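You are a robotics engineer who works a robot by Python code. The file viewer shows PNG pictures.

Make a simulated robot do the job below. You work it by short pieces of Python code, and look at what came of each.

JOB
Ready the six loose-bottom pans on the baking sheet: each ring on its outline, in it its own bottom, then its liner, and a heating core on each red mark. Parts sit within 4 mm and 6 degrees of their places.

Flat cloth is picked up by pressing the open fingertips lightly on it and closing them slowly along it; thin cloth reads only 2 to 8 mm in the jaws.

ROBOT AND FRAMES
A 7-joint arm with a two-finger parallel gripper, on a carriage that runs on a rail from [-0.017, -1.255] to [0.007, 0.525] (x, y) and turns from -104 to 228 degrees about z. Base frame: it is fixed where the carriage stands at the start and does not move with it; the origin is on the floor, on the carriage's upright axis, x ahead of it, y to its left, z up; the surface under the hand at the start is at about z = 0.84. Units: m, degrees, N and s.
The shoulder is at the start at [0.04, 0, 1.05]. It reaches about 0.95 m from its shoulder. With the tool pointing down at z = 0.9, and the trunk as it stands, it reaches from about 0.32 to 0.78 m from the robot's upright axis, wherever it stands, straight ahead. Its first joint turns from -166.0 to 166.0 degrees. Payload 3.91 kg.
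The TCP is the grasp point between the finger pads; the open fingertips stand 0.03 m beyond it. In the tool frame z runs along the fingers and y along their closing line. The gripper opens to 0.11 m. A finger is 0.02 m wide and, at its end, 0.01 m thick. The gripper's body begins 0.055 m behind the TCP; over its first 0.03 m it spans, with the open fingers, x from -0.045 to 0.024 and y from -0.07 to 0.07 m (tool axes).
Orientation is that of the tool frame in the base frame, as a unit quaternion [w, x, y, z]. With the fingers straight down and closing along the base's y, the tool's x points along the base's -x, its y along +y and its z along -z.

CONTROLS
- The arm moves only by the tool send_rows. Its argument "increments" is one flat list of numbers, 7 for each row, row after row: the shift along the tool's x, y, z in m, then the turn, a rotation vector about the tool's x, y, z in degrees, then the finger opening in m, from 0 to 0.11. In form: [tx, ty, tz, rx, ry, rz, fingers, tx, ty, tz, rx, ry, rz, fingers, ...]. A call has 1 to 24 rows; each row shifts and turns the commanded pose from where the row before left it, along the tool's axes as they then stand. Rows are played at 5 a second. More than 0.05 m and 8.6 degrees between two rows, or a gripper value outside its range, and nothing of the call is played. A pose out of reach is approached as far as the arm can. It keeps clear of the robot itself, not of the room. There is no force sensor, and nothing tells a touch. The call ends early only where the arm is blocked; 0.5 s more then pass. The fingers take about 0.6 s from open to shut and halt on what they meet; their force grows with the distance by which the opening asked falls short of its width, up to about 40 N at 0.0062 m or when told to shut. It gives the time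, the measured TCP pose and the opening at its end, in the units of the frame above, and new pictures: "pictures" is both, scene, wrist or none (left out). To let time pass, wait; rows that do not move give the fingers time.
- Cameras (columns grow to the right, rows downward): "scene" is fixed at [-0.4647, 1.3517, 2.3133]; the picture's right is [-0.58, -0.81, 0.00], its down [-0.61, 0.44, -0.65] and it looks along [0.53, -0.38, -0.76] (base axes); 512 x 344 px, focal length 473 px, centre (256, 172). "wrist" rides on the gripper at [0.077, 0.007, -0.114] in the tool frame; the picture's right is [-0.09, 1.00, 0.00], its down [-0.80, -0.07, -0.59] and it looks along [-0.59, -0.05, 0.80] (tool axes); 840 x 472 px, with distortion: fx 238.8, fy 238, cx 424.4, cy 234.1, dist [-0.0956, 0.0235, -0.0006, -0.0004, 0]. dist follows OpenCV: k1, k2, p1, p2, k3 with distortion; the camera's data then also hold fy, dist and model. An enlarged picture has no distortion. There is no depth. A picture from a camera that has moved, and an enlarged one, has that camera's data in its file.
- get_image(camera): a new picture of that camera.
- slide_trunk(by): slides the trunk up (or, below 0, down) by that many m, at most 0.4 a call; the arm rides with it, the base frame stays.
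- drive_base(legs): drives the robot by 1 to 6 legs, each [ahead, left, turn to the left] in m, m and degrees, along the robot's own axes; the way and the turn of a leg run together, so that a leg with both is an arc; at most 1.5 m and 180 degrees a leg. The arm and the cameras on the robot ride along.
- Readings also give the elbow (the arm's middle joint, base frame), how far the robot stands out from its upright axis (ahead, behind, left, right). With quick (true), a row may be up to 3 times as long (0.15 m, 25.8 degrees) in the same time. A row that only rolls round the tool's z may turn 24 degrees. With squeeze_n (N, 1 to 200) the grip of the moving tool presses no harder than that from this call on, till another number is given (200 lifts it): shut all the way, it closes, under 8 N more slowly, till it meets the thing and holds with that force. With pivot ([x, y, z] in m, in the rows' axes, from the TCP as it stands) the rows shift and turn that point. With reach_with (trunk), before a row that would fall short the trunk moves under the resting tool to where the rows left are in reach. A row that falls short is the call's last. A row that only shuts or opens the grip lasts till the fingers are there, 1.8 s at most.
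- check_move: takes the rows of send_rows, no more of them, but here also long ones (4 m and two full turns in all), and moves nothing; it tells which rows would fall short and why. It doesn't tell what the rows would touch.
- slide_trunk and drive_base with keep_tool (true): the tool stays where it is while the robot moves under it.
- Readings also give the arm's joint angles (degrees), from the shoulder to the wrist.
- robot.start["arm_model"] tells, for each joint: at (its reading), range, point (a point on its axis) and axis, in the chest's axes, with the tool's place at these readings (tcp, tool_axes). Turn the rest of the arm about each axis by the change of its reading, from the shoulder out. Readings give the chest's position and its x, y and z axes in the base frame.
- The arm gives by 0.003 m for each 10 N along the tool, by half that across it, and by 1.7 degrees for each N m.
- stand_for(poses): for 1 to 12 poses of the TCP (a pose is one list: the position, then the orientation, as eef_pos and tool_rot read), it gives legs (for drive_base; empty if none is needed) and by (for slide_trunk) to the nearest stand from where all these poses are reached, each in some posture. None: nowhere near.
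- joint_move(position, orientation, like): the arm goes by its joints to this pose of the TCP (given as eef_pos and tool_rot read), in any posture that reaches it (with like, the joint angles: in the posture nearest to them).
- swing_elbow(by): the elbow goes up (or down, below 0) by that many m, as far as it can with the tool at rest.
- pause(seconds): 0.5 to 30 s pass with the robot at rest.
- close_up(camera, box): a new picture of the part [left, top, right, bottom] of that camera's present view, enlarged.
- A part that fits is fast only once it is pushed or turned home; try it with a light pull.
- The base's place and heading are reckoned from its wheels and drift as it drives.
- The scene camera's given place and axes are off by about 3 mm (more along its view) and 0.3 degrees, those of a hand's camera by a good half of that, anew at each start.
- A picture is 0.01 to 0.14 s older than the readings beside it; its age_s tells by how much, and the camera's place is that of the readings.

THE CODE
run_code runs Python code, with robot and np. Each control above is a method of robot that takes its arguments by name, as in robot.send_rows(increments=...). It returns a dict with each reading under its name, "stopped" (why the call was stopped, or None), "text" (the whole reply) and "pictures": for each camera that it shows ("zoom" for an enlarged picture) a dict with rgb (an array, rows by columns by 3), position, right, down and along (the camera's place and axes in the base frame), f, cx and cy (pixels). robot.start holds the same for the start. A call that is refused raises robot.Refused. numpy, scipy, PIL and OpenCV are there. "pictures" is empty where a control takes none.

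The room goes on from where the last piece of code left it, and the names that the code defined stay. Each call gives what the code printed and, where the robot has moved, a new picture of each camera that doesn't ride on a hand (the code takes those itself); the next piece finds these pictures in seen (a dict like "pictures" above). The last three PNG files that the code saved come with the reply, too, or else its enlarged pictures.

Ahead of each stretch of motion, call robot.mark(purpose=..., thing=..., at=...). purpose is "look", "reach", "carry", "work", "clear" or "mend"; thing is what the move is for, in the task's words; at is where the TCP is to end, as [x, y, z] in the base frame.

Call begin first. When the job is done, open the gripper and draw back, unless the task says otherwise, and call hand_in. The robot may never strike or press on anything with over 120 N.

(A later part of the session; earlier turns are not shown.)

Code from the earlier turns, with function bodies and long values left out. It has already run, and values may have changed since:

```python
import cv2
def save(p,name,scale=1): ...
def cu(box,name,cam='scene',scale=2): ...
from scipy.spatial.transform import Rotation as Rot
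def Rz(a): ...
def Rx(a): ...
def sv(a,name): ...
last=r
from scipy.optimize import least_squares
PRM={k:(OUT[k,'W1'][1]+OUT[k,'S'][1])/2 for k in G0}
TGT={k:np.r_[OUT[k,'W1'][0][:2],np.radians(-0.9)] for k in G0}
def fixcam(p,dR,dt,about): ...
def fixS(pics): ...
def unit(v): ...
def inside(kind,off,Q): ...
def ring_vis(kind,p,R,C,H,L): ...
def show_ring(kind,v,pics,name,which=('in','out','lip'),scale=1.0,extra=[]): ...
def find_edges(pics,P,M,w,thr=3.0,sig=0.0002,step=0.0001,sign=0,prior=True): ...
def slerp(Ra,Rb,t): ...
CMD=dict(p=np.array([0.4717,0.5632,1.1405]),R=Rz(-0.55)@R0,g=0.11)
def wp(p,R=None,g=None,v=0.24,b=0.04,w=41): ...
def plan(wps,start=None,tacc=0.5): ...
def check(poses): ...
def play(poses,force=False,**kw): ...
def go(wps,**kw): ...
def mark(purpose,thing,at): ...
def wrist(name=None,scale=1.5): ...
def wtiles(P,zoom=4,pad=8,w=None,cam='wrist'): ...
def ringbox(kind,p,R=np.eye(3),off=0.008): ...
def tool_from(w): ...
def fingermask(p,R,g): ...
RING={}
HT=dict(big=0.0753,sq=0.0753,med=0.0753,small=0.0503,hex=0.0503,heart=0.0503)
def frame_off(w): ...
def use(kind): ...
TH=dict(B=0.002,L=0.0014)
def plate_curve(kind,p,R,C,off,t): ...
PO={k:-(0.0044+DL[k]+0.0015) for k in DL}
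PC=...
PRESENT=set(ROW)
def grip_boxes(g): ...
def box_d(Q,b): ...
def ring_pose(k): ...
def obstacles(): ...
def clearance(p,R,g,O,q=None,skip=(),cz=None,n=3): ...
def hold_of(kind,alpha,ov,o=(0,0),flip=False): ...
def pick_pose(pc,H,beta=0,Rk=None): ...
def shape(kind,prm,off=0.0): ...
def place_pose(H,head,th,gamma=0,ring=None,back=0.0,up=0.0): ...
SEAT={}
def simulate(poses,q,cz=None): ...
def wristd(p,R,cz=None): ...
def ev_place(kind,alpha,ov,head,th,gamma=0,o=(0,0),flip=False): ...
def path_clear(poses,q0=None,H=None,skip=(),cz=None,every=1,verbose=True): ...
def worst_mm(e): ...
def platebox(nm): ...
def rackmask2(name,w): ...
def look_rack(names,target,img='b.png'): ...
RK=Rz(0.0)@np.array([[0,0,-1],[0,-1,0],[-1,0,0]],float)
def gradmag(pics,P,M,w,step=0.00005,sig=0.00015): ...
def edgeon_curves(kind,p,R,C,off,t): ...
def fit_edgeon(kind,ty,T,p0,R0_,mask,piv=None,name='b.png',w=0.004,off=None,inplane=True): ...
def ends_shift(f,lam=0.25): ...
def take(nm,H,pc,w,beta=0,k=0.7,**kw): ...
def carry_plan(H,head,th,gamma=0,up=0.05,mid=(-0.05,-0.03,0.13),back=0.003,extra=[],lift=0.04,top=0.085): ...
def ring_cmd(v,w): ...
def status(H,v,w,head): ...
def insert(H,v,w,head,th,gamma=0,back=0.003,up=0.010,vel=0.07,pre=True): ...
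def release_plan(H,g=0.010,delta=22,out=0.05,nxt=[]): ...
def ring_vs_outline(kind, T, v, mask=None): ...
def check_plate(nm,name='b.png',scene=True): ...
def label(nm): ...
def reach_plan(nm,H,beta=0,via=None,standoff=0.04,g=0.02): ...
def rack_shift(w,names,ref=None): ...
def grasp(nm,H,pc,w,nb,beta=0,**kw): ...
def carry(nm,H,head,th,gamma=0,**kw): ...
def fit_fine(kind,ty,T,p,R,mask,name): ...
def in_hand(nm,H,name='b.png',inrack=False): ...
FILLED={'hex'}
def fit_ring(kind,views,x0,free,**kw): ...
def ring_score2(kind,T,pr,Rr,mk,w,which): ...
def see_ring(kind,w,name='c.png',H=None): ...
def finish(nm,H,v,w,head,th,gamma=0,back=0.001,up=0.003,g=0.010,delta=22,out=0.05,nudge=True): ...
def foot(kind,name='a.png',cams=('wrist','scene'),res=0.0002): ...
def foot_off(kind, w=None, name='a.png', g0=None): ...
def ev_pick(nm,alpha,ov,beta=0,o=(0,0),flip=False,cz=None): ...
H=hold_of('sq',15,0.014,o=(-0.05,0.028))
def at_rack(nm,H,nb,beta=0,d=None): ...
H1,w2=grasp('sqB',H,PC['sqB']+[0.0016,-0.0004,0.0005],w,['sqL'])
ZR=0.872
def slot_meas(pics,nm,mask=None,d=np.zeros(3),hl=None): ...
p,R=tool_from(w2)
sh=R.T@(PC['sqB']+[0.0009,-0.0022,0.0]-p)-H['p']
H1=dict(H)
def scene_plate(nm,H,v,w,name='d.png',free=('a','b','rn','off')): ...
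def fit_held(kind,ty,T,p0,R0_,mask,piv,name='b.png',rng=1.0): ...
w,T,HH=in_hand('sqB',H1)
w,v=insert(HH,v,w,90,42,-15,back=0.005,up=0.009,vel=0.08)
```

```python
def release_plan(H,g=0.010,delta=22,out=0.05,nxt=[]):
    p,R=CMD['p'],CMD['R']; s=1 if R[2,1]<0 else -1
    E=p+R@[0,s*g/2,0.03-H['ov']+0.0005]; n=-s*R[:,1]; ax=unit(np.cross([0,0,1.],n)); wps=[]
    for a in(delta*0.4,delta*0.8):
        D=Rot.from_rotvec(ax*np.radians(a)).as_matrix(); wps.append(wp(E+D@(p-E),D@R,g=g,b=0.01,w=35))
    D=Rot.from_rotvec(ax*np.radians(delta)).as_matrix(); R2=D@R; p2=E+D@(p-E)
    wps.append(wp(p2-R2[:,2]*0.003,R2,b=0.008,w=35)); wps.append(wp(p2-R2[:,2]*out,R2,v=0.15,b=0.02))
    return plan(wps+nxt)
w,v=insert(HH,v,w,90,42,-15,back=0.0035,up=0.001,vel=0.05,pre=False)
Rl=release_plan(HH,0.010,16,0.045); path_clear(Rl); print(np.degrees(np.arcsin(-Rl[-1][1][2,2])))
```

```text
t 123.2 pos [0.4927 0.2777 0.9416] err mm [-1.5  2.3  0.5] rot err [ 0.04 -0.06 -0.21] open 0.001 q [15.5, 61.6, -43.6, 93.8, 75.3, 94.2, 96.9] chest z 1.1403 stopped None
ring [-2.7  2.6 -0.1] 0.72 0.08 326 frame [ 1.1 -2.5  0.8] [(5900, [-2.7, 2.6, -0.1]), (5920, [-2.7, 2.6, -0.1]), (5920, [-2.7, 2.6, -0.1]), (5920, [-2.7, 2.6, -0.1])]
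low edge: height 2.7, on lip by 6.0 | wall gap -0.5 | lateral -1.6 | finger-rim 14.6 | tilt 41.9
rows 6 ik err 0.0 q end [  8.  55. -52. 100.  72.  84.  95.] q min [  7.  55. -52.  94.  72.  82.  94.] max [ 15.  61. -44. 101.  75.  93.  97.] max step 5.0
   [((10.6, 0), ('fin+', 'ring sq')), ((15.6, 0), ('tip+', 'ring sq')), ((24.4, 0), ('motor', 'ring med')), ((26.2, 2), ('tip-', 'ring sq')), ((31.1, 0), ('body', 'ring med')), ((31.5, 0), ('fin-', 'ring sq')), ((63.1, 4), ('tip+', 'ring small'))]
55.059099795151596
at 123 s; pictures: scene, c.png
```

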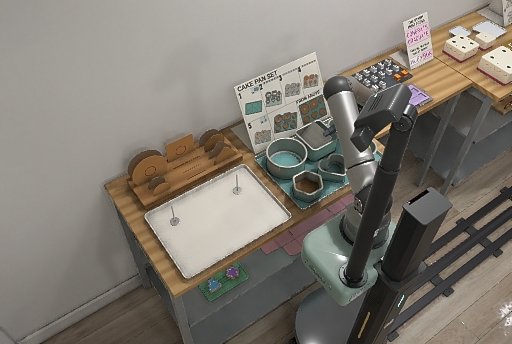

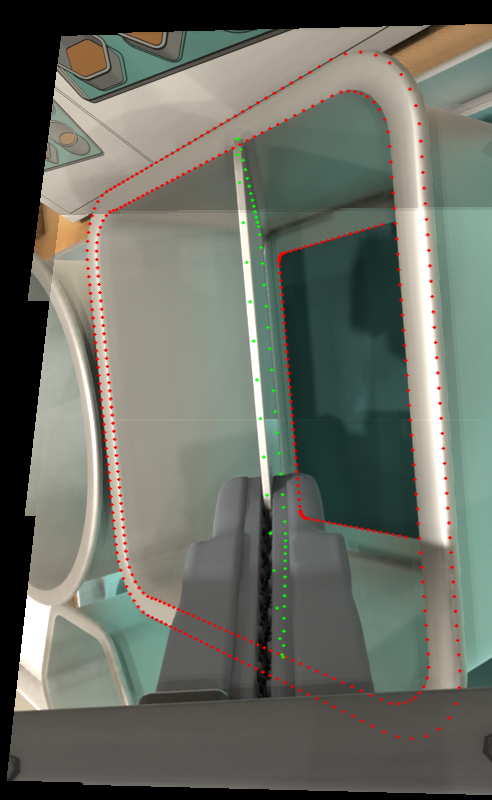

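```python
mark('clear',label('sqB'),Rl[-1][0]); play([(CMD['p'],CMD['R'],0.010)]+Rl); FILLED.add('sq')
check_plate('sqB'); o=foot('sq')
```

```text
t 125.2 pos [0.4817 0.259  0.9792] err mm [-0.6  2.1 -0.6] rot err [ 0.    0.02 -0.01] open 0.0096 q [7.7, 54.4, -52.3, 100.4, 71.9, 84.0, 94.5] chest z 1.1397 stopped None
wrist ring [-0.3  2.2  0.1] 0.098 214 vs outline (array([2.8, 1.7]), 51)
scene ring [-1.5 -0.4  0. ] 0.127 252 vs outline None
at 125 s; pictures: scene, b.png, a.png
```

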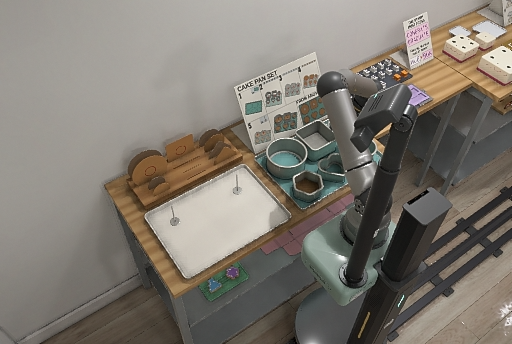

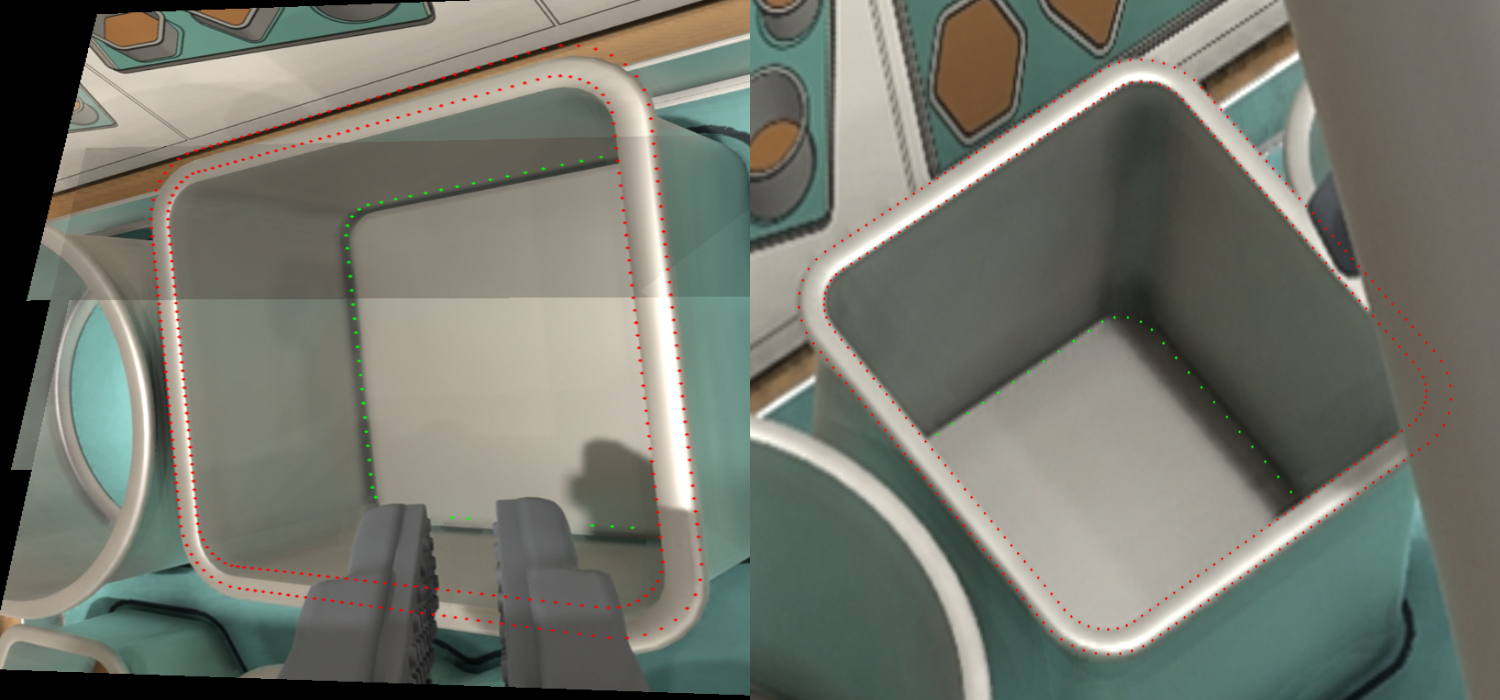

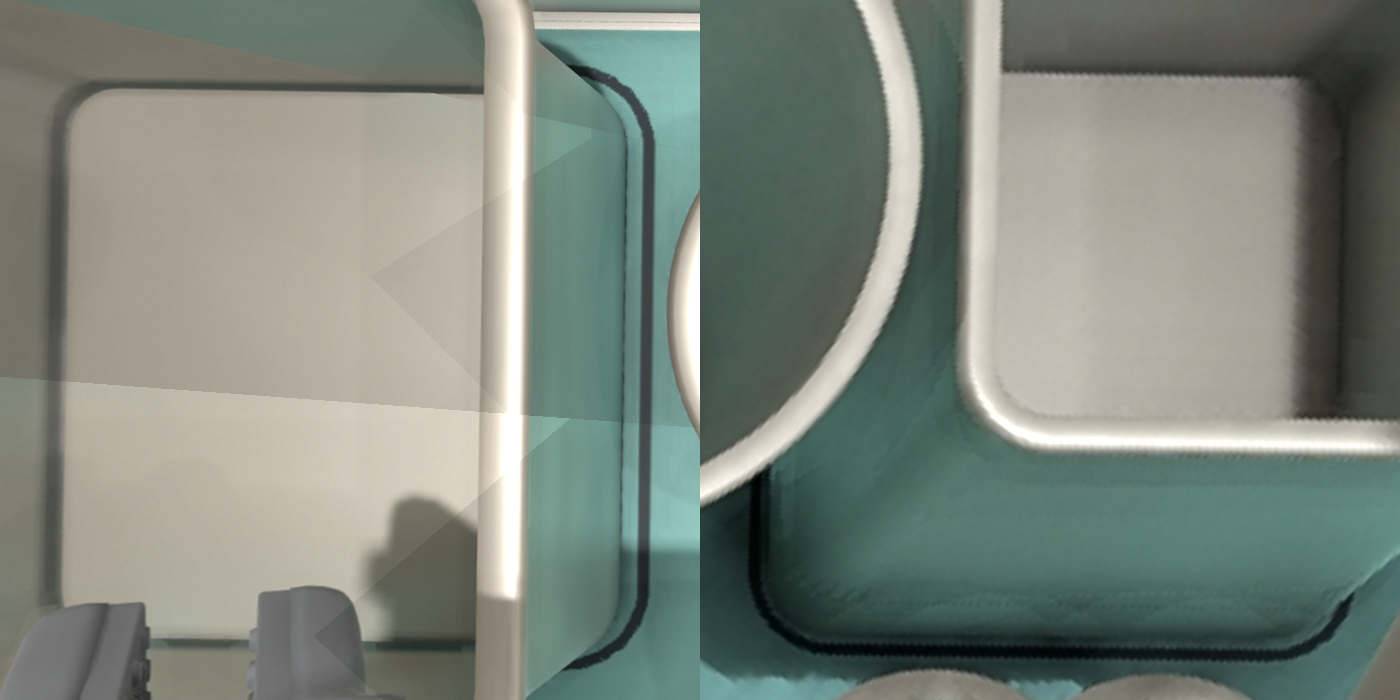

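```python
def check_plate(nm,name='b.png'):
    k,ty=nm[:-1],nm[-1]; use(k); w=wrist(); rp,rR=ring_pose(k); fm=fingermask(*tool_from(w),last['opening']); ims=[]; res=None
    for cam in ('wrist','scene'):
        if cam=='wrist': v=see_ring(k,w,None); T=wtiles(ringbox(k,rp,rR,0.012),4,w=w); m=fm; o=res=ring_vs_outline(k,T,v); print('vs outline',None if o is None else ((o[0]*1000).round(1),o[1]),'turn',round(np.degrees(v['rz']-TGT[k][2]),2))
        else:
            T=fixS(wtiles(ringbox(k,rp,rR),6,cam='scene',pad=3)); m=None
            v=fit_ring(k,[T],np.r_[rp,RING[k][2]],['x','y']+(['rz'] if k in('sq','hex','heart') else []),ws=(0.003,0.002,0.001),which=('in','out')); print('scene ring vs TGT',((v['p'][:2]-TGT[k][:2])*1000).round(1),round(v['med'],2),v['n'])
        C=np.array(T[0]['position']); P,N=shape(k,PRM[k],PO[k])
        L=np.c_[P,np.full(len(P),0.0035 if ty=='B' else 0.0049)]@v['R'].T+v['p']; ok=ring_vis(k,v['p'],v['R'],C,HT[k],L)
        if m: ok&=m(L,C)
        ims.append(cv2.resize(show_ring(k,v,T,None,('in','out'),extra=[(L[ok][::2],(0,255,0))])[0],(750,700)))
    sv(np.hstack(ims),name); return res
o=check_plate('sqB')
RING['sq']=TGT['sq']+np.r_[-0.0003,0.0015,0.002]
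O=obstacles()
for al,oo in((30,0.03),(25,0.035)):
    for th in(44,50): ev_place('sq',al,0.014,90,th,gamma=-al,o=(-0.05,oo))
H=hold_of('sq',30,0.014,o=(-0.05,0.033))
A,pp=reach_plan('sqL',H,beta=4.5,via=[wp(CMD['p']+[0.0,0.03,0.07],slerp(CMD['R'],pick_pose(PC['sqL'],H)[1],0.1),b=0.05),wp([0.62,0.60,1.07],slerp(CMD['R'],pick_pose(PC['sqL'],H)[1],0.75),b=0.08)]); Q=path_clear(A); print(check(A))
pp,pR=pick_pose(PC['sqL'],H,4.5); print(wristd(pp,pR),wristd(pp+[0,0,0.035],pR)); print(check(A[::2]+[A[-1],(pp,pR,0.02),(pp+[0,0,0.035],pR,0)]))
```

```text
ring [-3.5  2.   0.5] 0.56 0.076 289 frame [ 2.4 -3.1  0.4] [(5023, [-3.5, 2.0, 0.5]), (5023, [-3.5, 2.0, 0.5]), (4163, [3.7, 2.1, 0.2]), (5023, [-3.5, 2.0, 0.5])]
vs outline (array([-0.1,  1.6]), 53) turn 0.1
scene ring vs TGT [-0.4  0.8] 0.13 259
sq head 90 th 44 tcp [0.483 0.281 0.943] wrist [0.379 0.155 1.066] d 0.505 [(np.float64(9.1), 'body', 'ring med'), (np.float64(11.5), 'motor', 'ring med'), (np.float64(12.1), 'fin+', 'ring sq'), (np.float64(14.4), 'tip+', 'ring sq')]
sq head 90 th 50 tcp [0.483 0.291 0.952] wrist [0.379 0.178 1.088] d 0.485 [(np.float64(20.1), 'fin+', 'ring sq'), (np.float64(20.7), 'tip+', 'ring sq'), (np.float64(23.4), 'body', 'ring med'), (np.float64(26.4), 'motor', 'ring med')]
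sq head 90 th 44 tcp [0.481 0.281 0.943] wrist [0.392 0.148 1.072] d 0.518 [(np.float64(10.7), 'fin+', 'ring sq'), (np.float64(11.8), 'body', 'ring med'), (np.float64(12.5), 'tip+', 'ring sq'), (np.float64(15.9), 'motor', 'ring med')]
sq head 90 th 50 tcp [0.481 0.291 0.953] wrist [0.392 0.173 1.095] d 0.498 [(np.float64(17.7), 'tip+', 'ring sq'), (np.float64(19.5), 'fin+', 'ring sq'), (np.float64(24.1), 'tip-', 'ring sq'), (np.float64(26.9), 'body', 'ring med')]
rows 17 ik err 0.0 q end [-20.  72. -37.  34.  66.  77.  85.] q min [-27.  41. -55.  34.  65.  74.  73.] max [  7.  72. -37. 104.  71.  86.  95.] max step 13.0
   [((21.6, 16), ('tip+', 'sqL')), ((22.5, 16), ('tip-', 'sqL')), ((34.7, 0), ('tip+', 'ring sq')), ((41.8, 16), ('body', 'wall')), ((47.2, 0), ('tip-', 'ring sq')), ((50.3, 16), ('fin+', 'sqL')), ((50.7, 16), ('fin-', 'sqL'))]
every row is in reach
0.7343016865406203 0.7362544090512567
every row is in reach
at 125 s; pictures: scene, b.png
```

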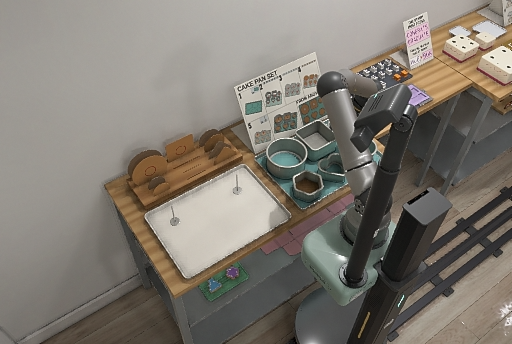

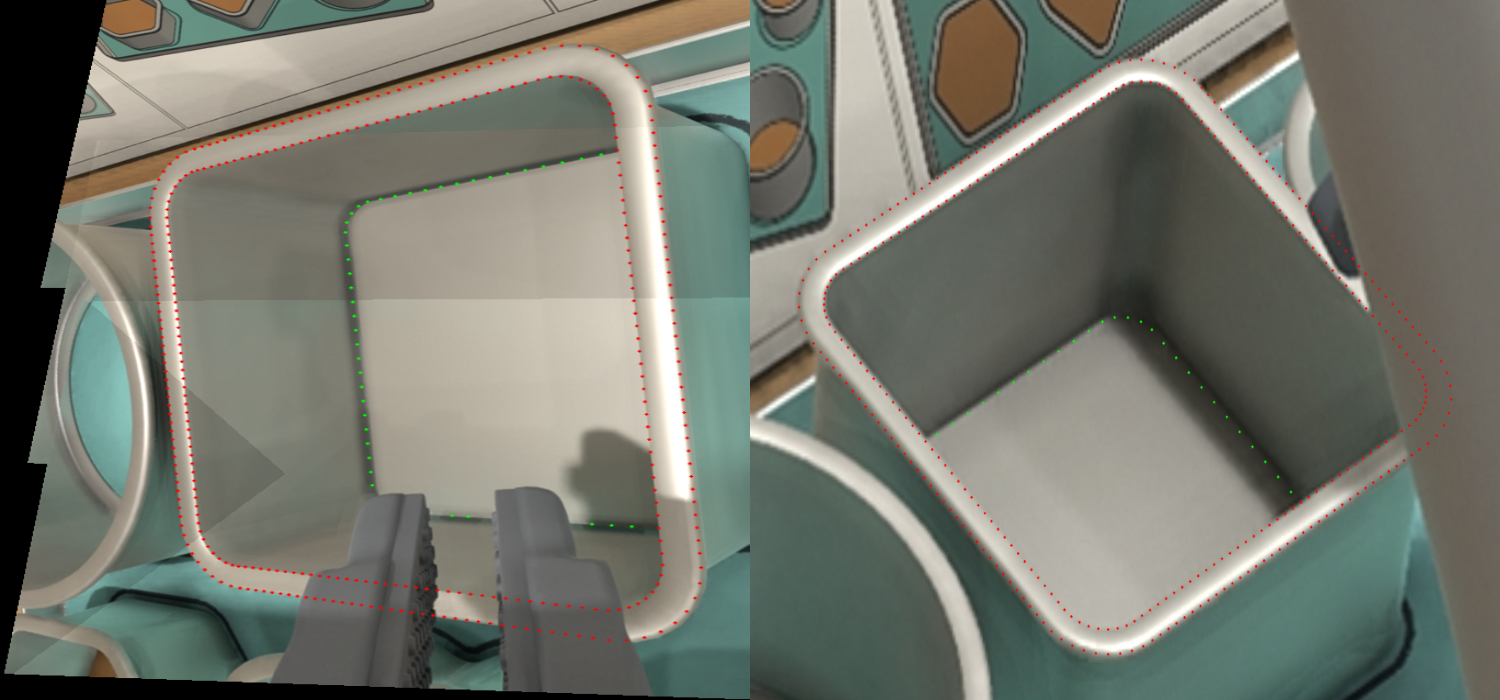

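```python
A,pp=reach_plan('sqL',H,beta=4,via=[wp(CMD['p']+[0.0,0.03,0.07],slerp(CMD['R'],pick_pose(PC['sqL'],H)[1],0.1),b=0.05),wp([0.62,0.60,1.07],slerp(CMD['R'],pick_pose(PC['sqL'],H)[1],0.75),b=0.08)])
mark('reach',label('sqL'),pp); play(A)
def slots_shift(w,names):
    T=wtiles(np.vstack([platebox(n) for n in names]),4,w=w); fm=fingermask(*tool_from(w),max(last['opening'],0)); C=np.array(w['position']); E=[]
    for s in names:
        for sg,Q in slot_meas(T,s,fm): E.append((s,sg,Q))
    print([(s,sg,((Q-PC[s])[:2]*1000).round(1).tolist()) for s,sg,Q in E])
    E=[e for e in E if e[0][:-1] in HL]
    def res(x): return np.concatenate([((C+(Q-C)*(ZR+x[2]-C[2])/(Q[2]-C[2]))[:2]-(PC[s][:2]+x[:2]+[0,sg*HL[s[:-1]]]))*1000 for s,sg,Q in E]+[[x[2]*300]])
    if len(E)<2: return None
    r=least_squares(res,np.zeros(3),loss='soft_l1',f_scale=0.3,x_scale=0.001); print('slots',(r.x*1000).round(2),np.abs(r.fun).max().round(2)); return r.x
HL=dict(hex=0.04385)
w=wrist(); d=slots_shift(w,['hexB','hexL','sqB'])
w,f,d=at_rack('sqL',H,[],d=d)
z=cu([330,0,470,80],'c.png','wrist',1.5)
```

```text
t 129.1 pos [0.7784 0.7562 1.022 ] err mm [-0.9 -0.1  1.2] rot err [-0.15  0.   -0.11] open 0.0199 q [-20.1, 71.7, -35.7, 34.1, 65.0, 77.1, 85.1] chest z 1.1398 stopped None
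[('hexB', -1, [1.1, -44.6]), ('hexB', 1, [1.1, 43.0]), ('hexL', -1, [0.9, -44.6]), ('hexL', 1, [1.0, 42.8]), ('sqB', 1, [0.8, 62.8])]
slots [ 0.86 -0.74 -0.51] 0.16
edge-on [ 0.9  -0.74 -0.51] [ 0.   -0.02  0.04] [(np.float64(0.05), 33), (np.float64(0.75), 67)] 0.036 126 with ends [ 0.9  -0.67  0.57] frame [ 1.2  0.6 -0.6]
at 129 s; pictures: scene, a.png, b.png, c.png
```

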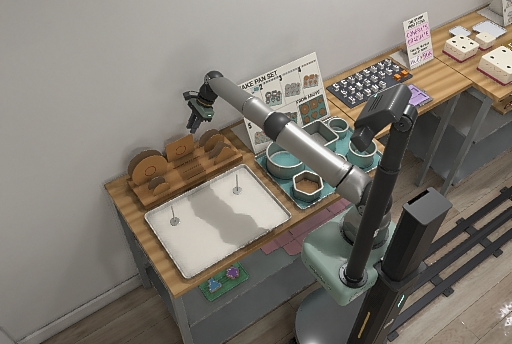

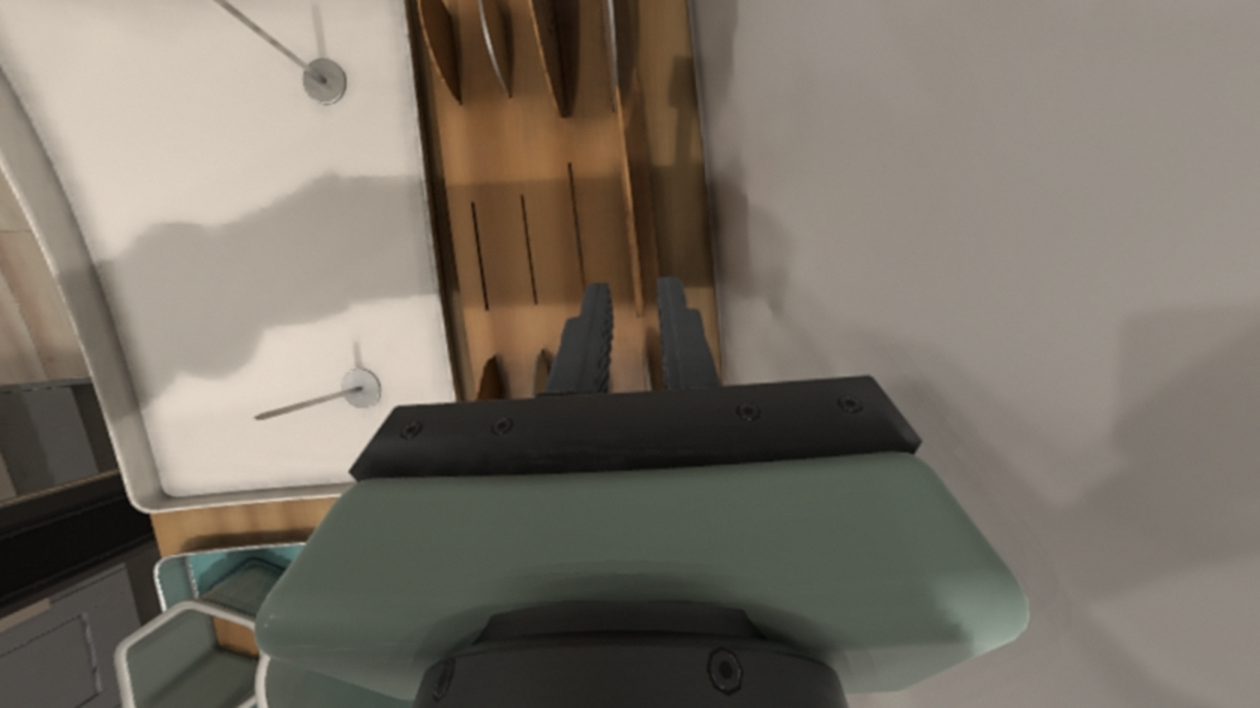

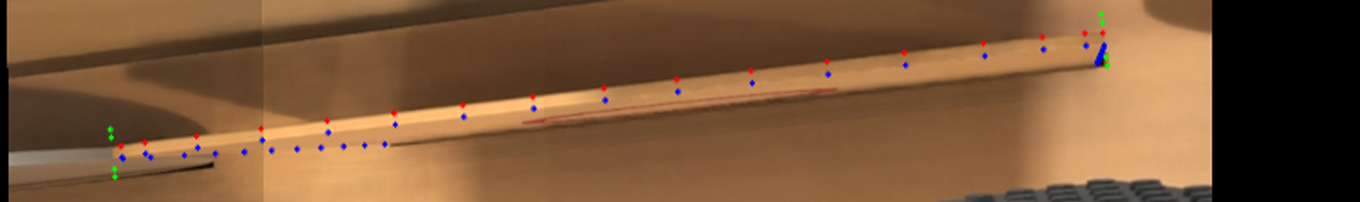

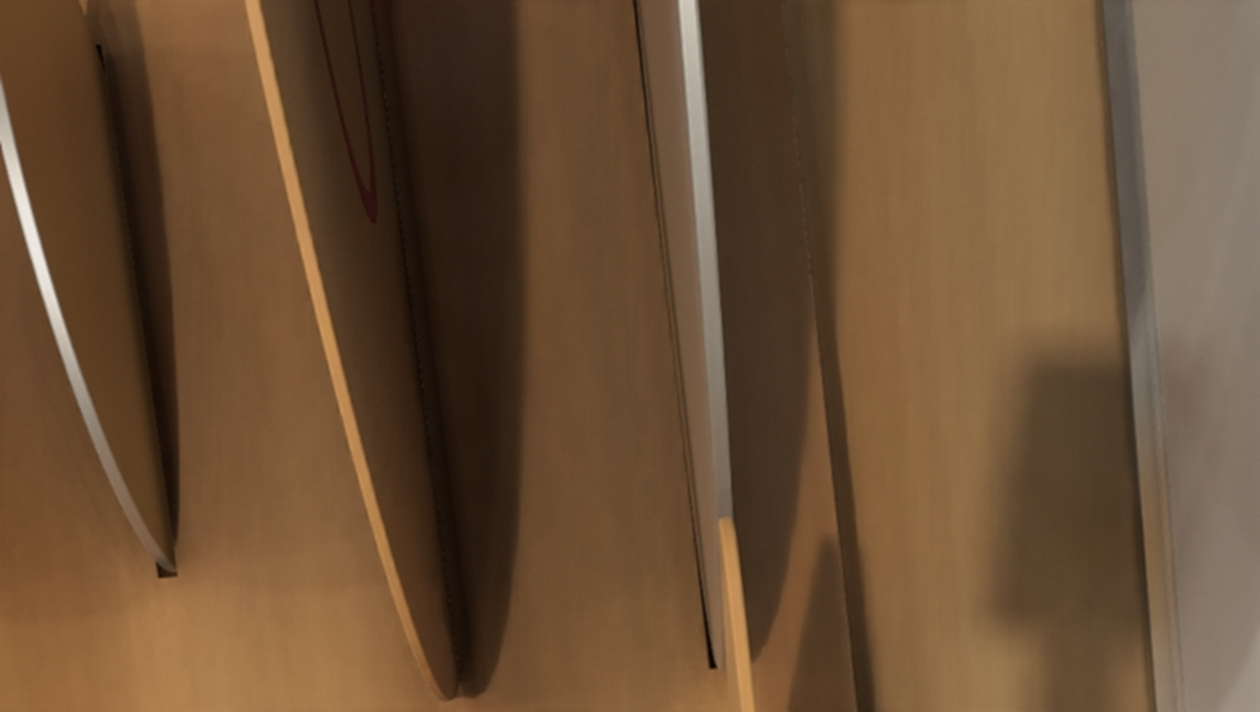

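```python
def grasp(nm,H,pc,w,slots,beta=0,k=0.5,**kw):
    d0=slots_shift(w,slots)
    take(nm,H,pc,w,beta,k=k,**kw); assert -0.002<last['opening']<0.003
    w2=wrist(); p,R=tool_from(w2); H1=dict(H); d1=slots_shift(w2,slots); pcn=pc+(d1-d0)*[1,1,0.7]
    piv=p+R[:,2]*(0.03-H['ov']/2); D=Rot.from_rotvec(R[:,0]*np.radians(beta)*np.sign(np.cross(R[:,0],R[:,2])[0])).as_matrix()
    sh=R.T@(piv+D@(pcn-piv)-p)-H['p']; print('in tool',(sh*1000).round(1))
    H1['p']=H['p']+sh*[1,0,1]; H1['ov']=H['ov']-sh[2]
    return H1,w2
H1,w2=grasp('sqL',H,PC['sqL']+[0.0009,-0.0007,0.0],w,['hexB','hexL'],beta=4)
save(w2,'a.png',1.5); z=cu([385,140,485,230],'c.png','wrist',1.5)
PRESENT.discard('sqL')
def carry_plan(H,head,th,gamma=0,up=0.05,mid=(-0.05,-0.03,0.13),back=0.003,extra=[],lift=(0,0,0.04),top=0.085,midR=None):
    pp=CMD['p']; tp,tR=place_pose(H,head,th,gamma,back=back,up=up)
    return plan([wp(pp+lift,v=0.06,b=0.010),wp(pp+mid,midR,b=0.05)]+extra+[wp(tp+[0,0,top],tR,b=0.04),wp(tp,v=0.12)])
C_=carry_plan(H1,90,47,-30,top=0.055,mid=(-0.10,0.0,0.135),up=0.083,back=0.006,lift=(-0.006,0,0.04)); path_clear(C_,H=H1); print(check(C_))
```

```text
[('hexB', -1, [1.1, -44.6]), ('hexB', 1, [1.1, 43.0]), ('hexL', -1, [0.9, -44.6]), ('hexL', 1, [1.0, 43.0])]
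slots [ 0.91 -0.73 -0.36] 0.12
t 130.3 pos [0.784  0.7761 0.9854] err mm [ 0.5  0.2 -0.5] rot err [ 0.18 -0.14 -0.22] open 0.0199 q [-19.8, 76.8, -34.6, 28.4, 65.0, 75.2, 87.7] chest z 1.1398 stopped None
t 130.8 pos [0.781  0.7772 0.9855] err mm [-2.5  1.3 -0.4] rot err [-0.09  0.38  0.67] open 0.0008 q [-19.4, 77.2, -34.6, 27.2, 64.8, 76.4, 87.8] chest z 1.1398 stopped None
[('hexB', -1, [-1.0, -44.5]), ('hexB', 1, [-0.9, 42.8]), ('hexL', -1, [-1.1, -44.5]), ('hexL', 1, [-1.1, 42.8])]
slots [-1.35 -0.72 -0.87] 0.26
in tool [-0.8  2.9 -0.9]
rows 22 ik err 0.0 q end [ 11.  47. -49. 109.  81.  89.  93.] q min [-33.  34. -51.  28.  62.  71.  78.] max [ 11.  76. -35. 110.  81.  89.  97.] max step 12.0
   [((1.6, 1), ('plate', 'rack')), ((12.6, 21), ('plate', 'ring sq')), ((21.4, 3), ('plate', 'bigB')), ((23.7, 2), ('plate', 'medB')), ((26.7, 21), ('plate', 'ring big')), ((27.3, 5), ('plate', 'bigL')), ((33.7, 4), ('plate', 'medL'))]
every row is in reach
at 131 s; pictures: scene, a.png, c.png
```

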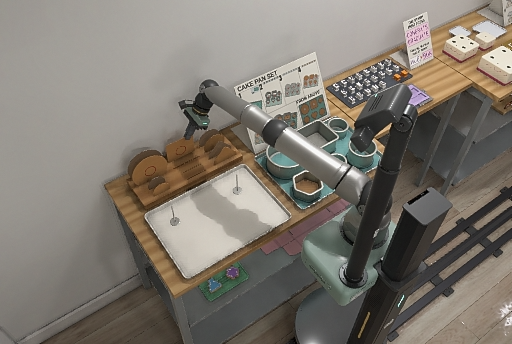

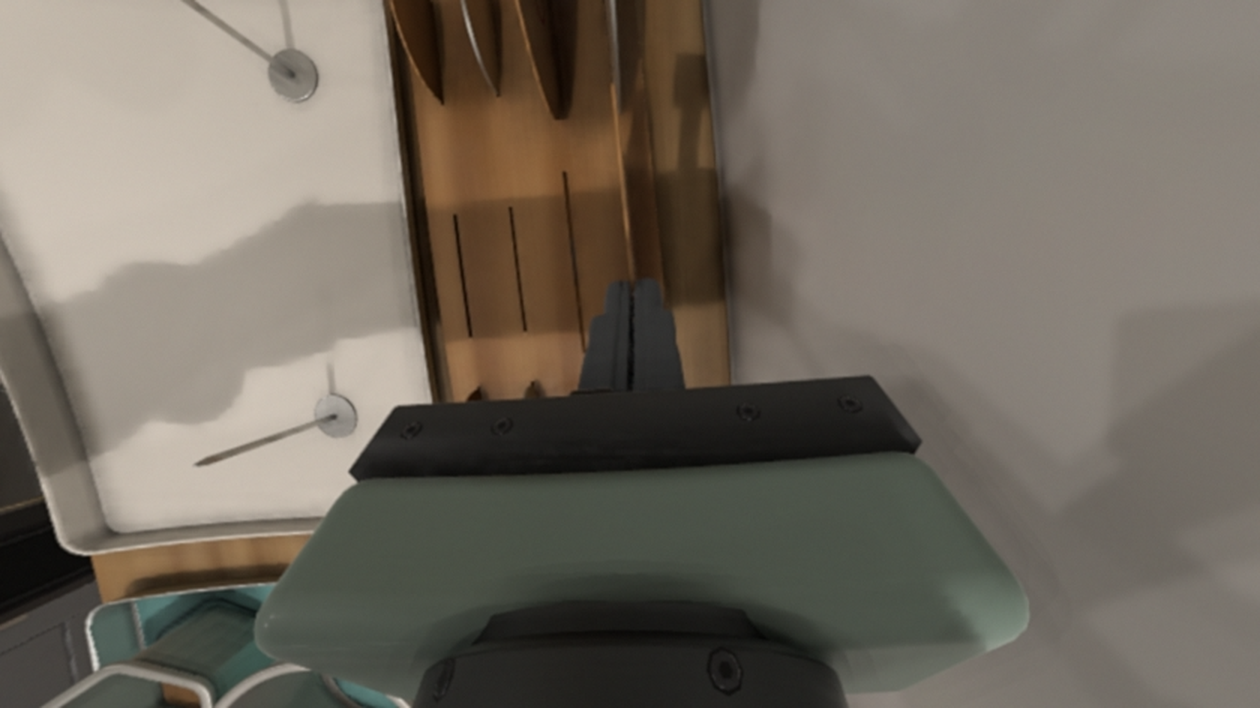

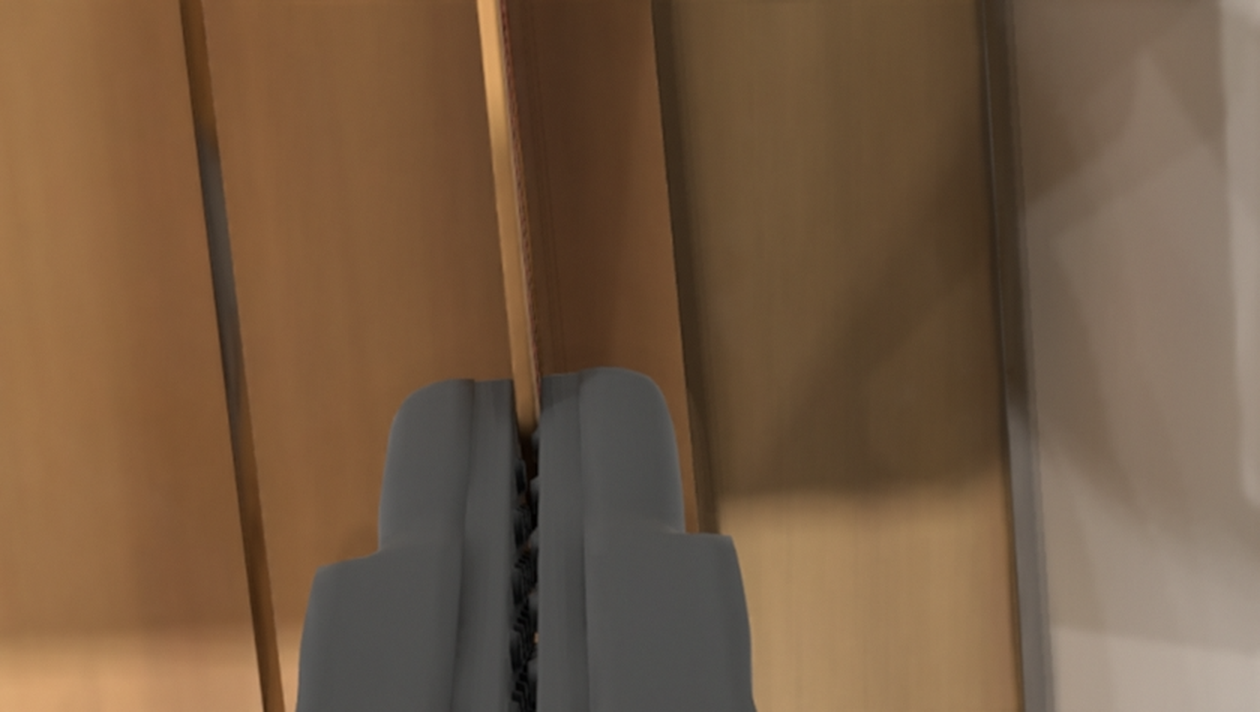

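```python
def carry(nm,H,head,th,gamma=0,**kw):
    C_=carry_plan(H,head,th,gamma,**kw); path_clear(C_,H=H)
    mark('carry',label(nm),place_pose(H,head,th,gamma)[0]); play(C_)
    w,T,H2=in_hand(nm,H); v=see_ring(nm[:-1],w,H=H2); q=scene_plate(nm,H2,v,w,'a.png'); return w,v,H2,q
w,v,HH,q=carry('sqL',H1,90,47,-30,top=0.055,mid=(-0.10,0.0,0.135),up=0.083,back=0.006,lift=(-0.006,0,0.04))
```

```text
rows 22 ik err 0.0 q end [ 11.  47. -49. 109.  81.  89.  93.] q min [-33.  34. -51.  28.  62.  71.  78.] max [ 11.  76. -35. 110.  81.  89.  97.] max step 12.0
   [((1.6, 1), ('plate', 'rack')), ((12.6, 21), ('plate', 'ring sq')), ((21.4, 3), ('plate', 'bigB')), ((23.7, 2), ('plate', 'medB')), ((26.7, 21), ('plate', 'ring big')), ((27.3, 5), ('plate', 'bigL')), ((33.7, 4), ('plate', 'medL'))]
t 135.6 pos [0.4821 0.28   1.0264] err mm [ 1.  -1.5 -2.9] rot err [-0.09 -0.05  0.21] open 0.0003 q [10.0, 48.0, -50.3, 108.3, 82.1, 90.1, 92.8] chest z 1.1399 stopped None
in hand: tilt [ 0.24 -0.    0.09] shift [ 0.47 -0.12 -0.02] [None, (0.5, 254)] 0.03 131
ring [-1.1  1.9  0.2] -0.09 0.085 206 frame [-1.5 -0.5  2.2] [(3055, [-1.1, 1.9, 0.2]), (3055, [-1.1, 1.9, 0.2]), (2481, [-0.1, 2.6, -1.9]), (2216, [1.7, 1.3, 1.8])]
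scene: ring shift [-1.   2.9  0. ] 0.21 195 plate tool x -0.9 z 0.3 spin -0.13 size +0.11 0.11 163
at 136 s; pictures: scene, b.png, c.png, a.png
```

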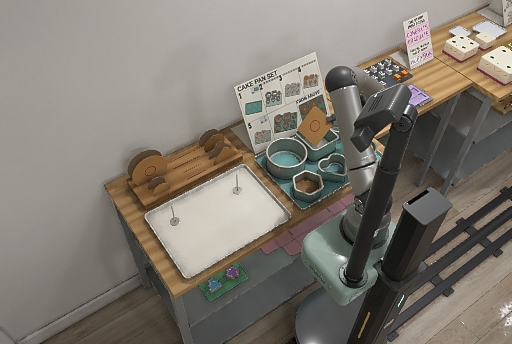

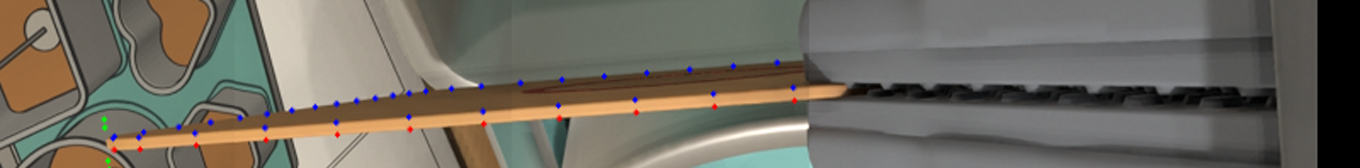

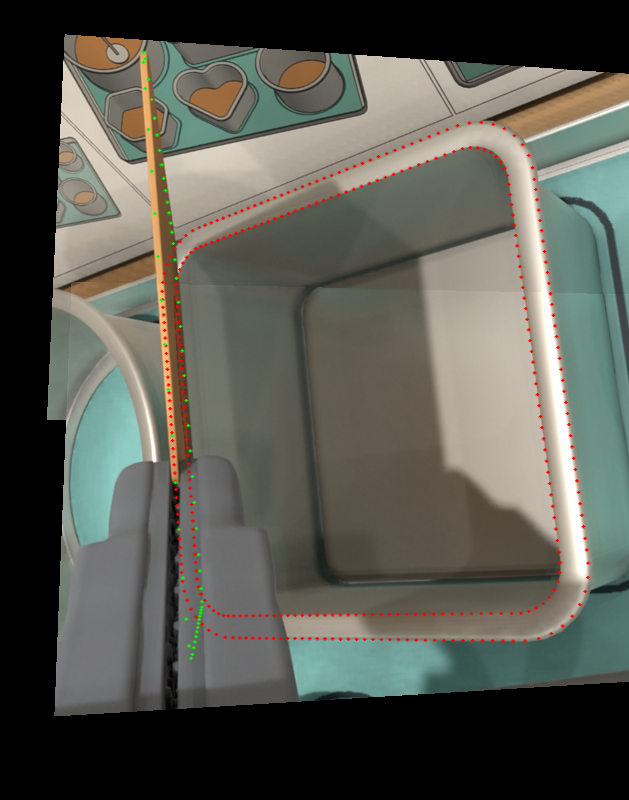

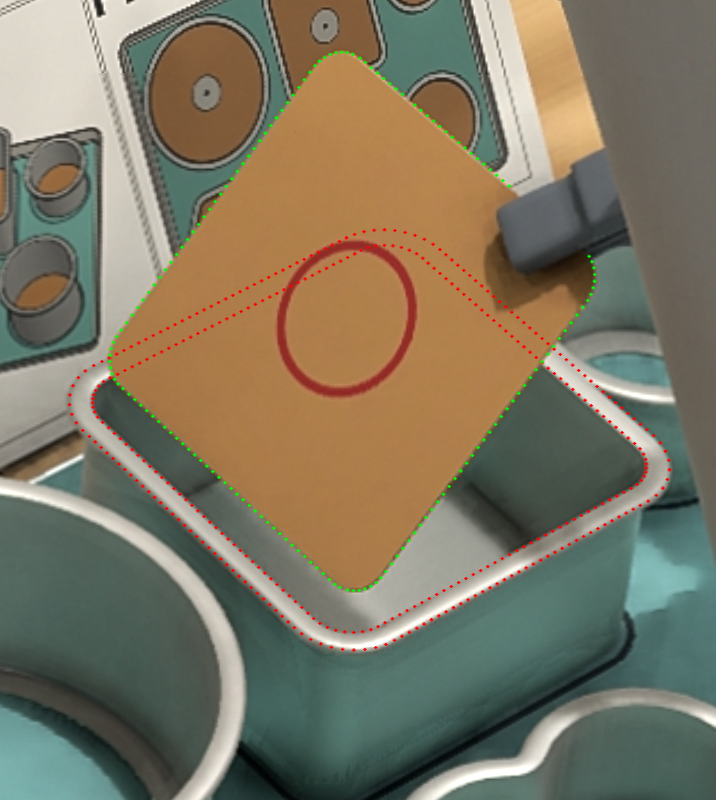

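```python
def insert(H,v,w,head,th,gamma=0,back=0.003,up=0.010,vel=0.07,pre=True,k=1.0):
    kd=H['kind']; rp=ring_pose(kd)[0]; off=v['p']+frame_off(w)[0]-rp
    if k<1: off=off*[k,k,k*0.5]+(1-k)*np.array([-0.0008,0.0003,0.0008])
    rg=(rp+off,Rz(np.degrees(v['rz'] if kd in('sq','hex','heart') else RING[kd][2])))
    tp,tR=place_pose(H,head,th,gamma,ring=rg,back=back,up=up); hh=CMD['p'][2]-tp[2]; print('move',((tp-CMD['p'])*1000).round(1))
    go(([wp(tp+[0,0,hh*0.85],tR,v=vel,b=0.004)] if pre else [])+[wp(tp,tR,v=vel)])
    w=wrist(); v=see_ring(kd,w,H=H); print('ring in command frame',((v['p']+frame_off(w)[0]-rp)*1000).round(1)); status(H,v,w,head); return w,v
HH['p']=HH['p']+[-0.0003,0,0.0002]
w,v=insert(HH,v,w,90,47,-30,back=0.004,up=0.0045,vel=0.08,k=0.6)
```

```text
move [ -2.2   3.2 -77.2]
t 137.3 pos [0.4781 0.2844 0.9497] err mm [-0.8 -0.3 -2.4] rot err [ 0.16 -0.02 -0.15] open 0.0003 q [12.8, 55.9, -45.5, 109.1, 87.6, 87.7, 85.6] chest z 1.1396 stopped None
ring [-0.8  0.5  2.4] -0.01 0.068 265 frame [ 0.3  0.3 -0.5] [(4510, [-0.8, 0.5, 2.4]), (3102, [0.6, 3.1, 0.7]), (4511, [-0.8, 0.5, 2.4]), (4511, [-0.8, 0.5, 2.4])]
ring in command frame [-0.6  0.8  1.9]
low edge: height 5.5, on lip by 4.2 | wall gap 0.3 | lateral 1.1 | finger-rim 18.4 | tilt 46.8
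at 137 s; pictures: scene, c.png
```

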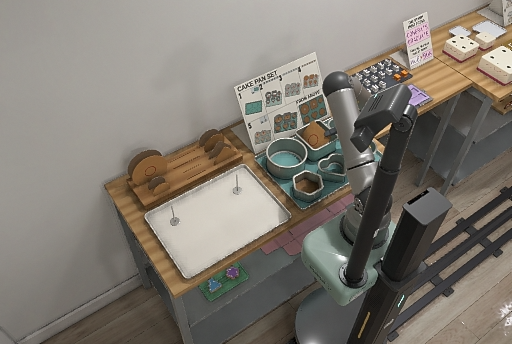

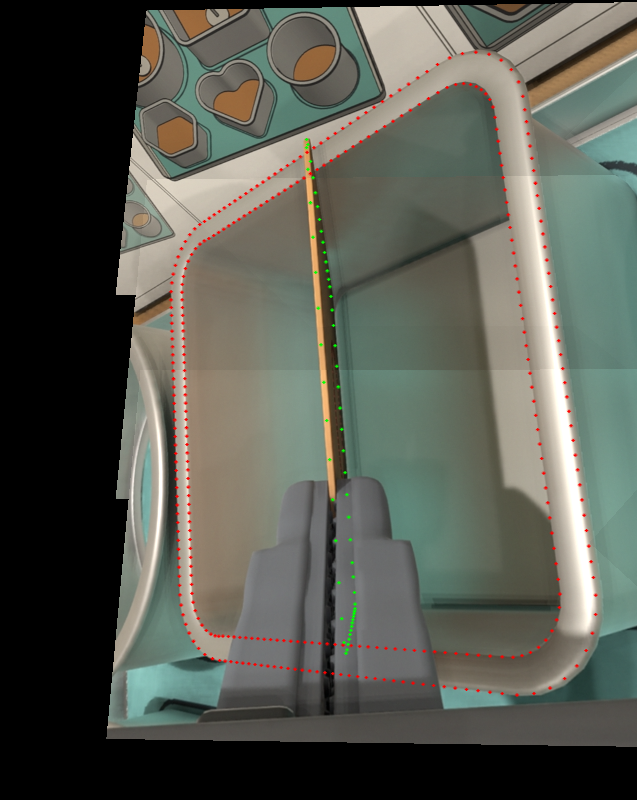

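```python
def let_go(nm,H,g=0.010,delta=22,out=0.045):
    Rl=release_plan(H,g,delta,out); path_clear(Rl); mark('clear',label(nm),Rl[-1][0]); play([(CMD['p'],CMD['R'],g)]+Rl); FILLED.add(nm[:-1]); return check_plate(nm)
o=let_go('sqL',HH,0.010,16)
```

```text
rows 6 ik err 0.0 q end [  4.  48. -55. 117.  86.  77.  80.] q min [  4.  48. -55. 109.  86.  75.  79.] max [ 12.  55. -46. 117.  90.  86.  85.] max step 5.0
   [((17.1, 0), ('tip+', 'ring sq')), ((17.3, 0), ('fin+', 'ring sq')), ((20.0, 0), ('body', 'ring med')), ((23.4, 2), ('tip-', 'ring sq')), ((24.9, 0), ('motor', 'ring med')), ((32.4, 2), ('fin-', 'ring sq')), ((63.6, 4), ('fin+', 'ring med'))]
t 139.4 pos [0.4555 0.2694 0.988 ] err mm [-0.7 -2.   0.1] rot err [-0.13 -0.06 -0.11] open 0.0103 q [4.6, 48.0, -54.7, 116.6, 85.6, 76.9, 79.7] chest z 1.1393 stopped None
ring [-0.2  1.6  0.2] -0.05 0.059 293 frame [-0.5  0.5 -0.2] [(4728, [-0.2, 1.6, 0.2]), (4728, [-0.2, 1.6, 0.2]), (4728, [-0.3, 1.5, 0.3]), (4729, [-0.2, 1.6, 0.2])]
vs outline (array([-0.5,  1.5]), 54) turn 0.07
scene ring vs TGT [-0.3  0.8] 0.13 280
at 139 s; pictures: scene, b.png
```

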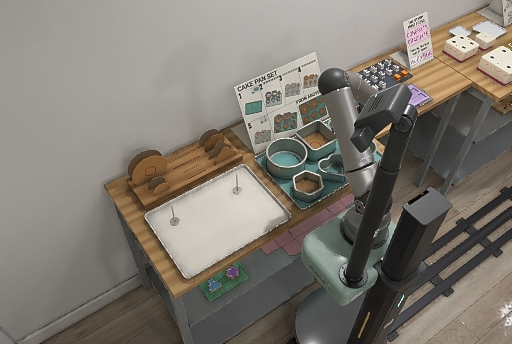

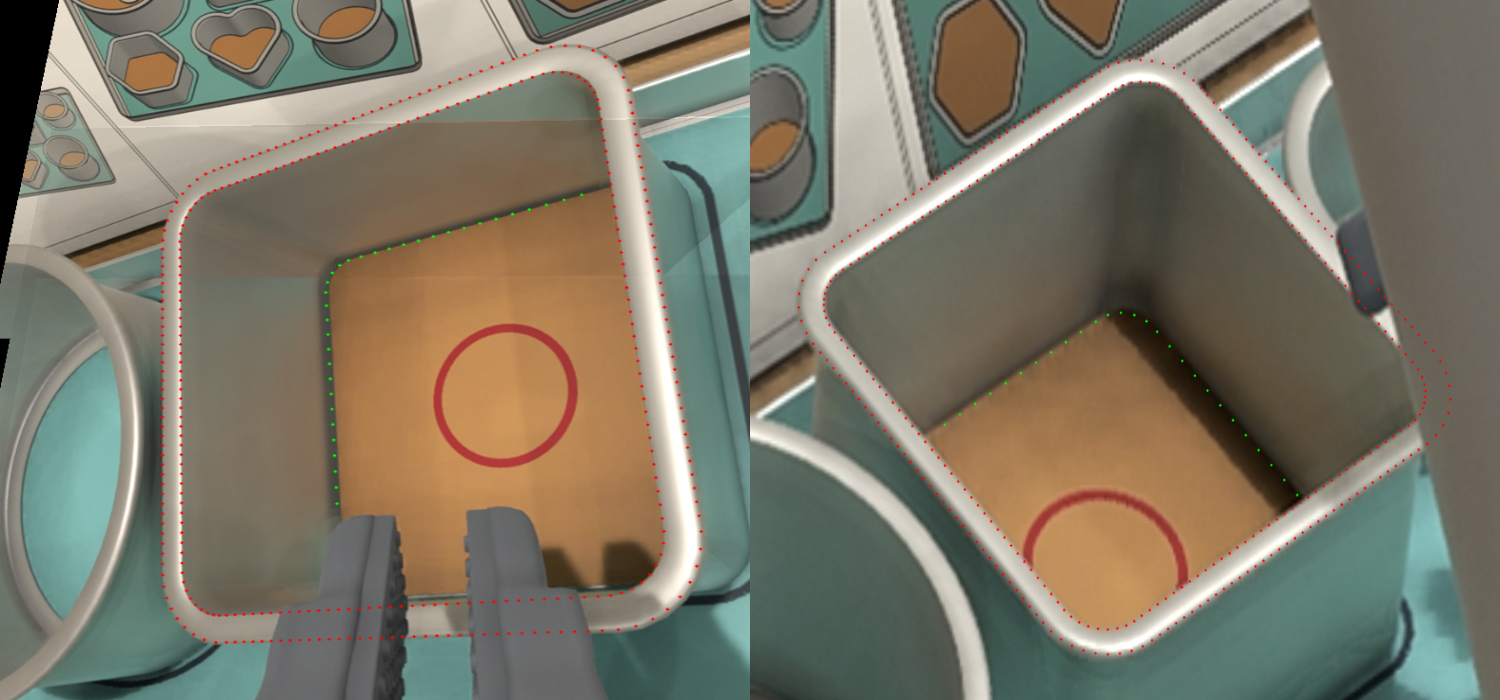

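```python
RING['sq']=TGT['sq']+np.r_[-0.0004,0.0014,0.001]
RKF=RK@Rx(180)
def pick_pose(pc,H,beta=0,Rk=None):
    R=(RKF if H.get('other') else RK)@H['R'].T; p=pc-R@H['p']; piv=p+R[:,2]*(0.03-H['ov']/2)
    D=Rot.from_rotvec(R[:,0]*np.radians(beta)*np.sign(np.cross(R[:,0],R[:,2])[0])).as_matrix()
    return piv+D@(p-piv),D@R
def hold_other(kind,alpha,ov,o=(0,0)):
    H=hold_of(kind,-alpha,ov,o,True); H['other']=True; return H
def rel_test(H,head,th,gamma=0,g=0.010,delta=22,back=0.001,up=0.001,q0=[0,50,-50,100,70,90,90]):
    sv_=dict(CMD); p,R=place_pose(H,head,th,gamma,back=back,up=up); CMD.update(p=p,R=R,g=g); Rl=[(p,R,g)]+release_plan(H,g,delta,0.045); CMD.update(sv_)
    O=obstacles(); c=sorted(sum([[(float(a),b,c_,i) for a,b,c_ in clearance(pp,RR,g,O)] for i,(pp,RR,_) in enumerate(Rl)],[])); seen_=[]; out=[]
    for e in c:
        if e[1:3] not in seen_: seen_.append(e[1:3]); out.append(e)
    k=H['kind']; lip=[v_[2] for kk,v_ in SEAT.items() if kk[:3]==(k,head,th)][0]
    print(k,'head',head,'th',th,'lip %.1f'%((lip-back)*1000),'wd',[round(wristd(*Rl[i][:2]),3) for i in(0,-1)],'incl',round(np.degrees(np.arcsin(-Rl[-1][1][2,2]))),out[:4])
for al in(15,22,30):
    H=hold_other('heart',al,0.015,o=(-0.0398,0))
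    for th in(39,41,43): print(al,end=' '); rel_test(H,0,th,al)
```

```text
15 heart head 0 th 39 lip 2.6 wd [np.float64(0.278), np.float64(0.293)] incl 58 [(5.0, 'tip-', 'ring heart', 4), (6.9, 'fin-', 'ring heart', 0), (20.2, 'tip+', 'ring heart', 4)]
15 heart head 0 th 41 lip 2.0 wd [np.float64(0.278), np.float64(0.299)] incl 59 [(7.3, 'tip-', 'ring heart', 4), (10.1, 'fin-', 'ring heart', 0), (22.0, 'tip+', 'ring heart', 4)]
15 heart head 0 th 43 lip 1.6 wd [np.float64(0.279), np.float64(0.305)] incl 61 [(9.3, 'tip-', 'ring heart', 4), (13.3, 'fin-', 'ring heart', 0), (24.0, 'tip+', 'ring heart', 4)]
22 heart head 0 th 39 lip 2.6 wd [np.float64(0.305), np.float64(0.323)] incl 54 [(4.2, 'tip-', 'ring heart', 0), (5.9, 'fin-', 'ring heart', 0), (19.4, 'tip+', 'ring heart', 5)]
22 heart head 0 th 41 lip 2.0 wd [np.float64(0.305), np.float64(0.328)] incl 56 [(6.7, 'tip-', 'ring heart', 4), (8.8, 'fin-', 'ring heart', 0), (21.7, 'tip+', 'ring heart', 5)]
22 heart head 0 th 43 lip 1.6 wd [np.float64(0.306), np.float64(0.333)] incl 57 [(9.1, 'tip-', 'ring heart', 4), (11.9, 'fin-', 'ring heart', 0), (24.2, 'tip+', 'ring heart', 4)]
30 heart head 0 th 39 lip 2.6 wd [np.float64(0.337), np.float64(0.358)] incl 49 [(3.1, 'tip-', 'ring heart', 0), (4.7, 'fin-', 'ring heart', 0), (18.6, 'tip+', 'ring heart', 5)]
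30 heart head 0 th 41 lip 2.0 wd [np.float64(0.337), np.float64(0.362)] incl 51 [(5.9, 'tip-', 'ring heart', 0), (7.1, 'fin-', 'ring heart', 0), (20.8, 'tip+', 'ring heart', 5)]
30 heart head 0 th 43 lip 1.6 wd [np.float64(0.338), np.float64(0.367)] incl 52 [(8.6, 'tip-', 'ring heart', 4), (10.0, 'fin-', 'ring heart', 0), (23.2, 'tip+', 'ring heart', 5)]
at 139 s; pictures: none, as the robot has not moved
```

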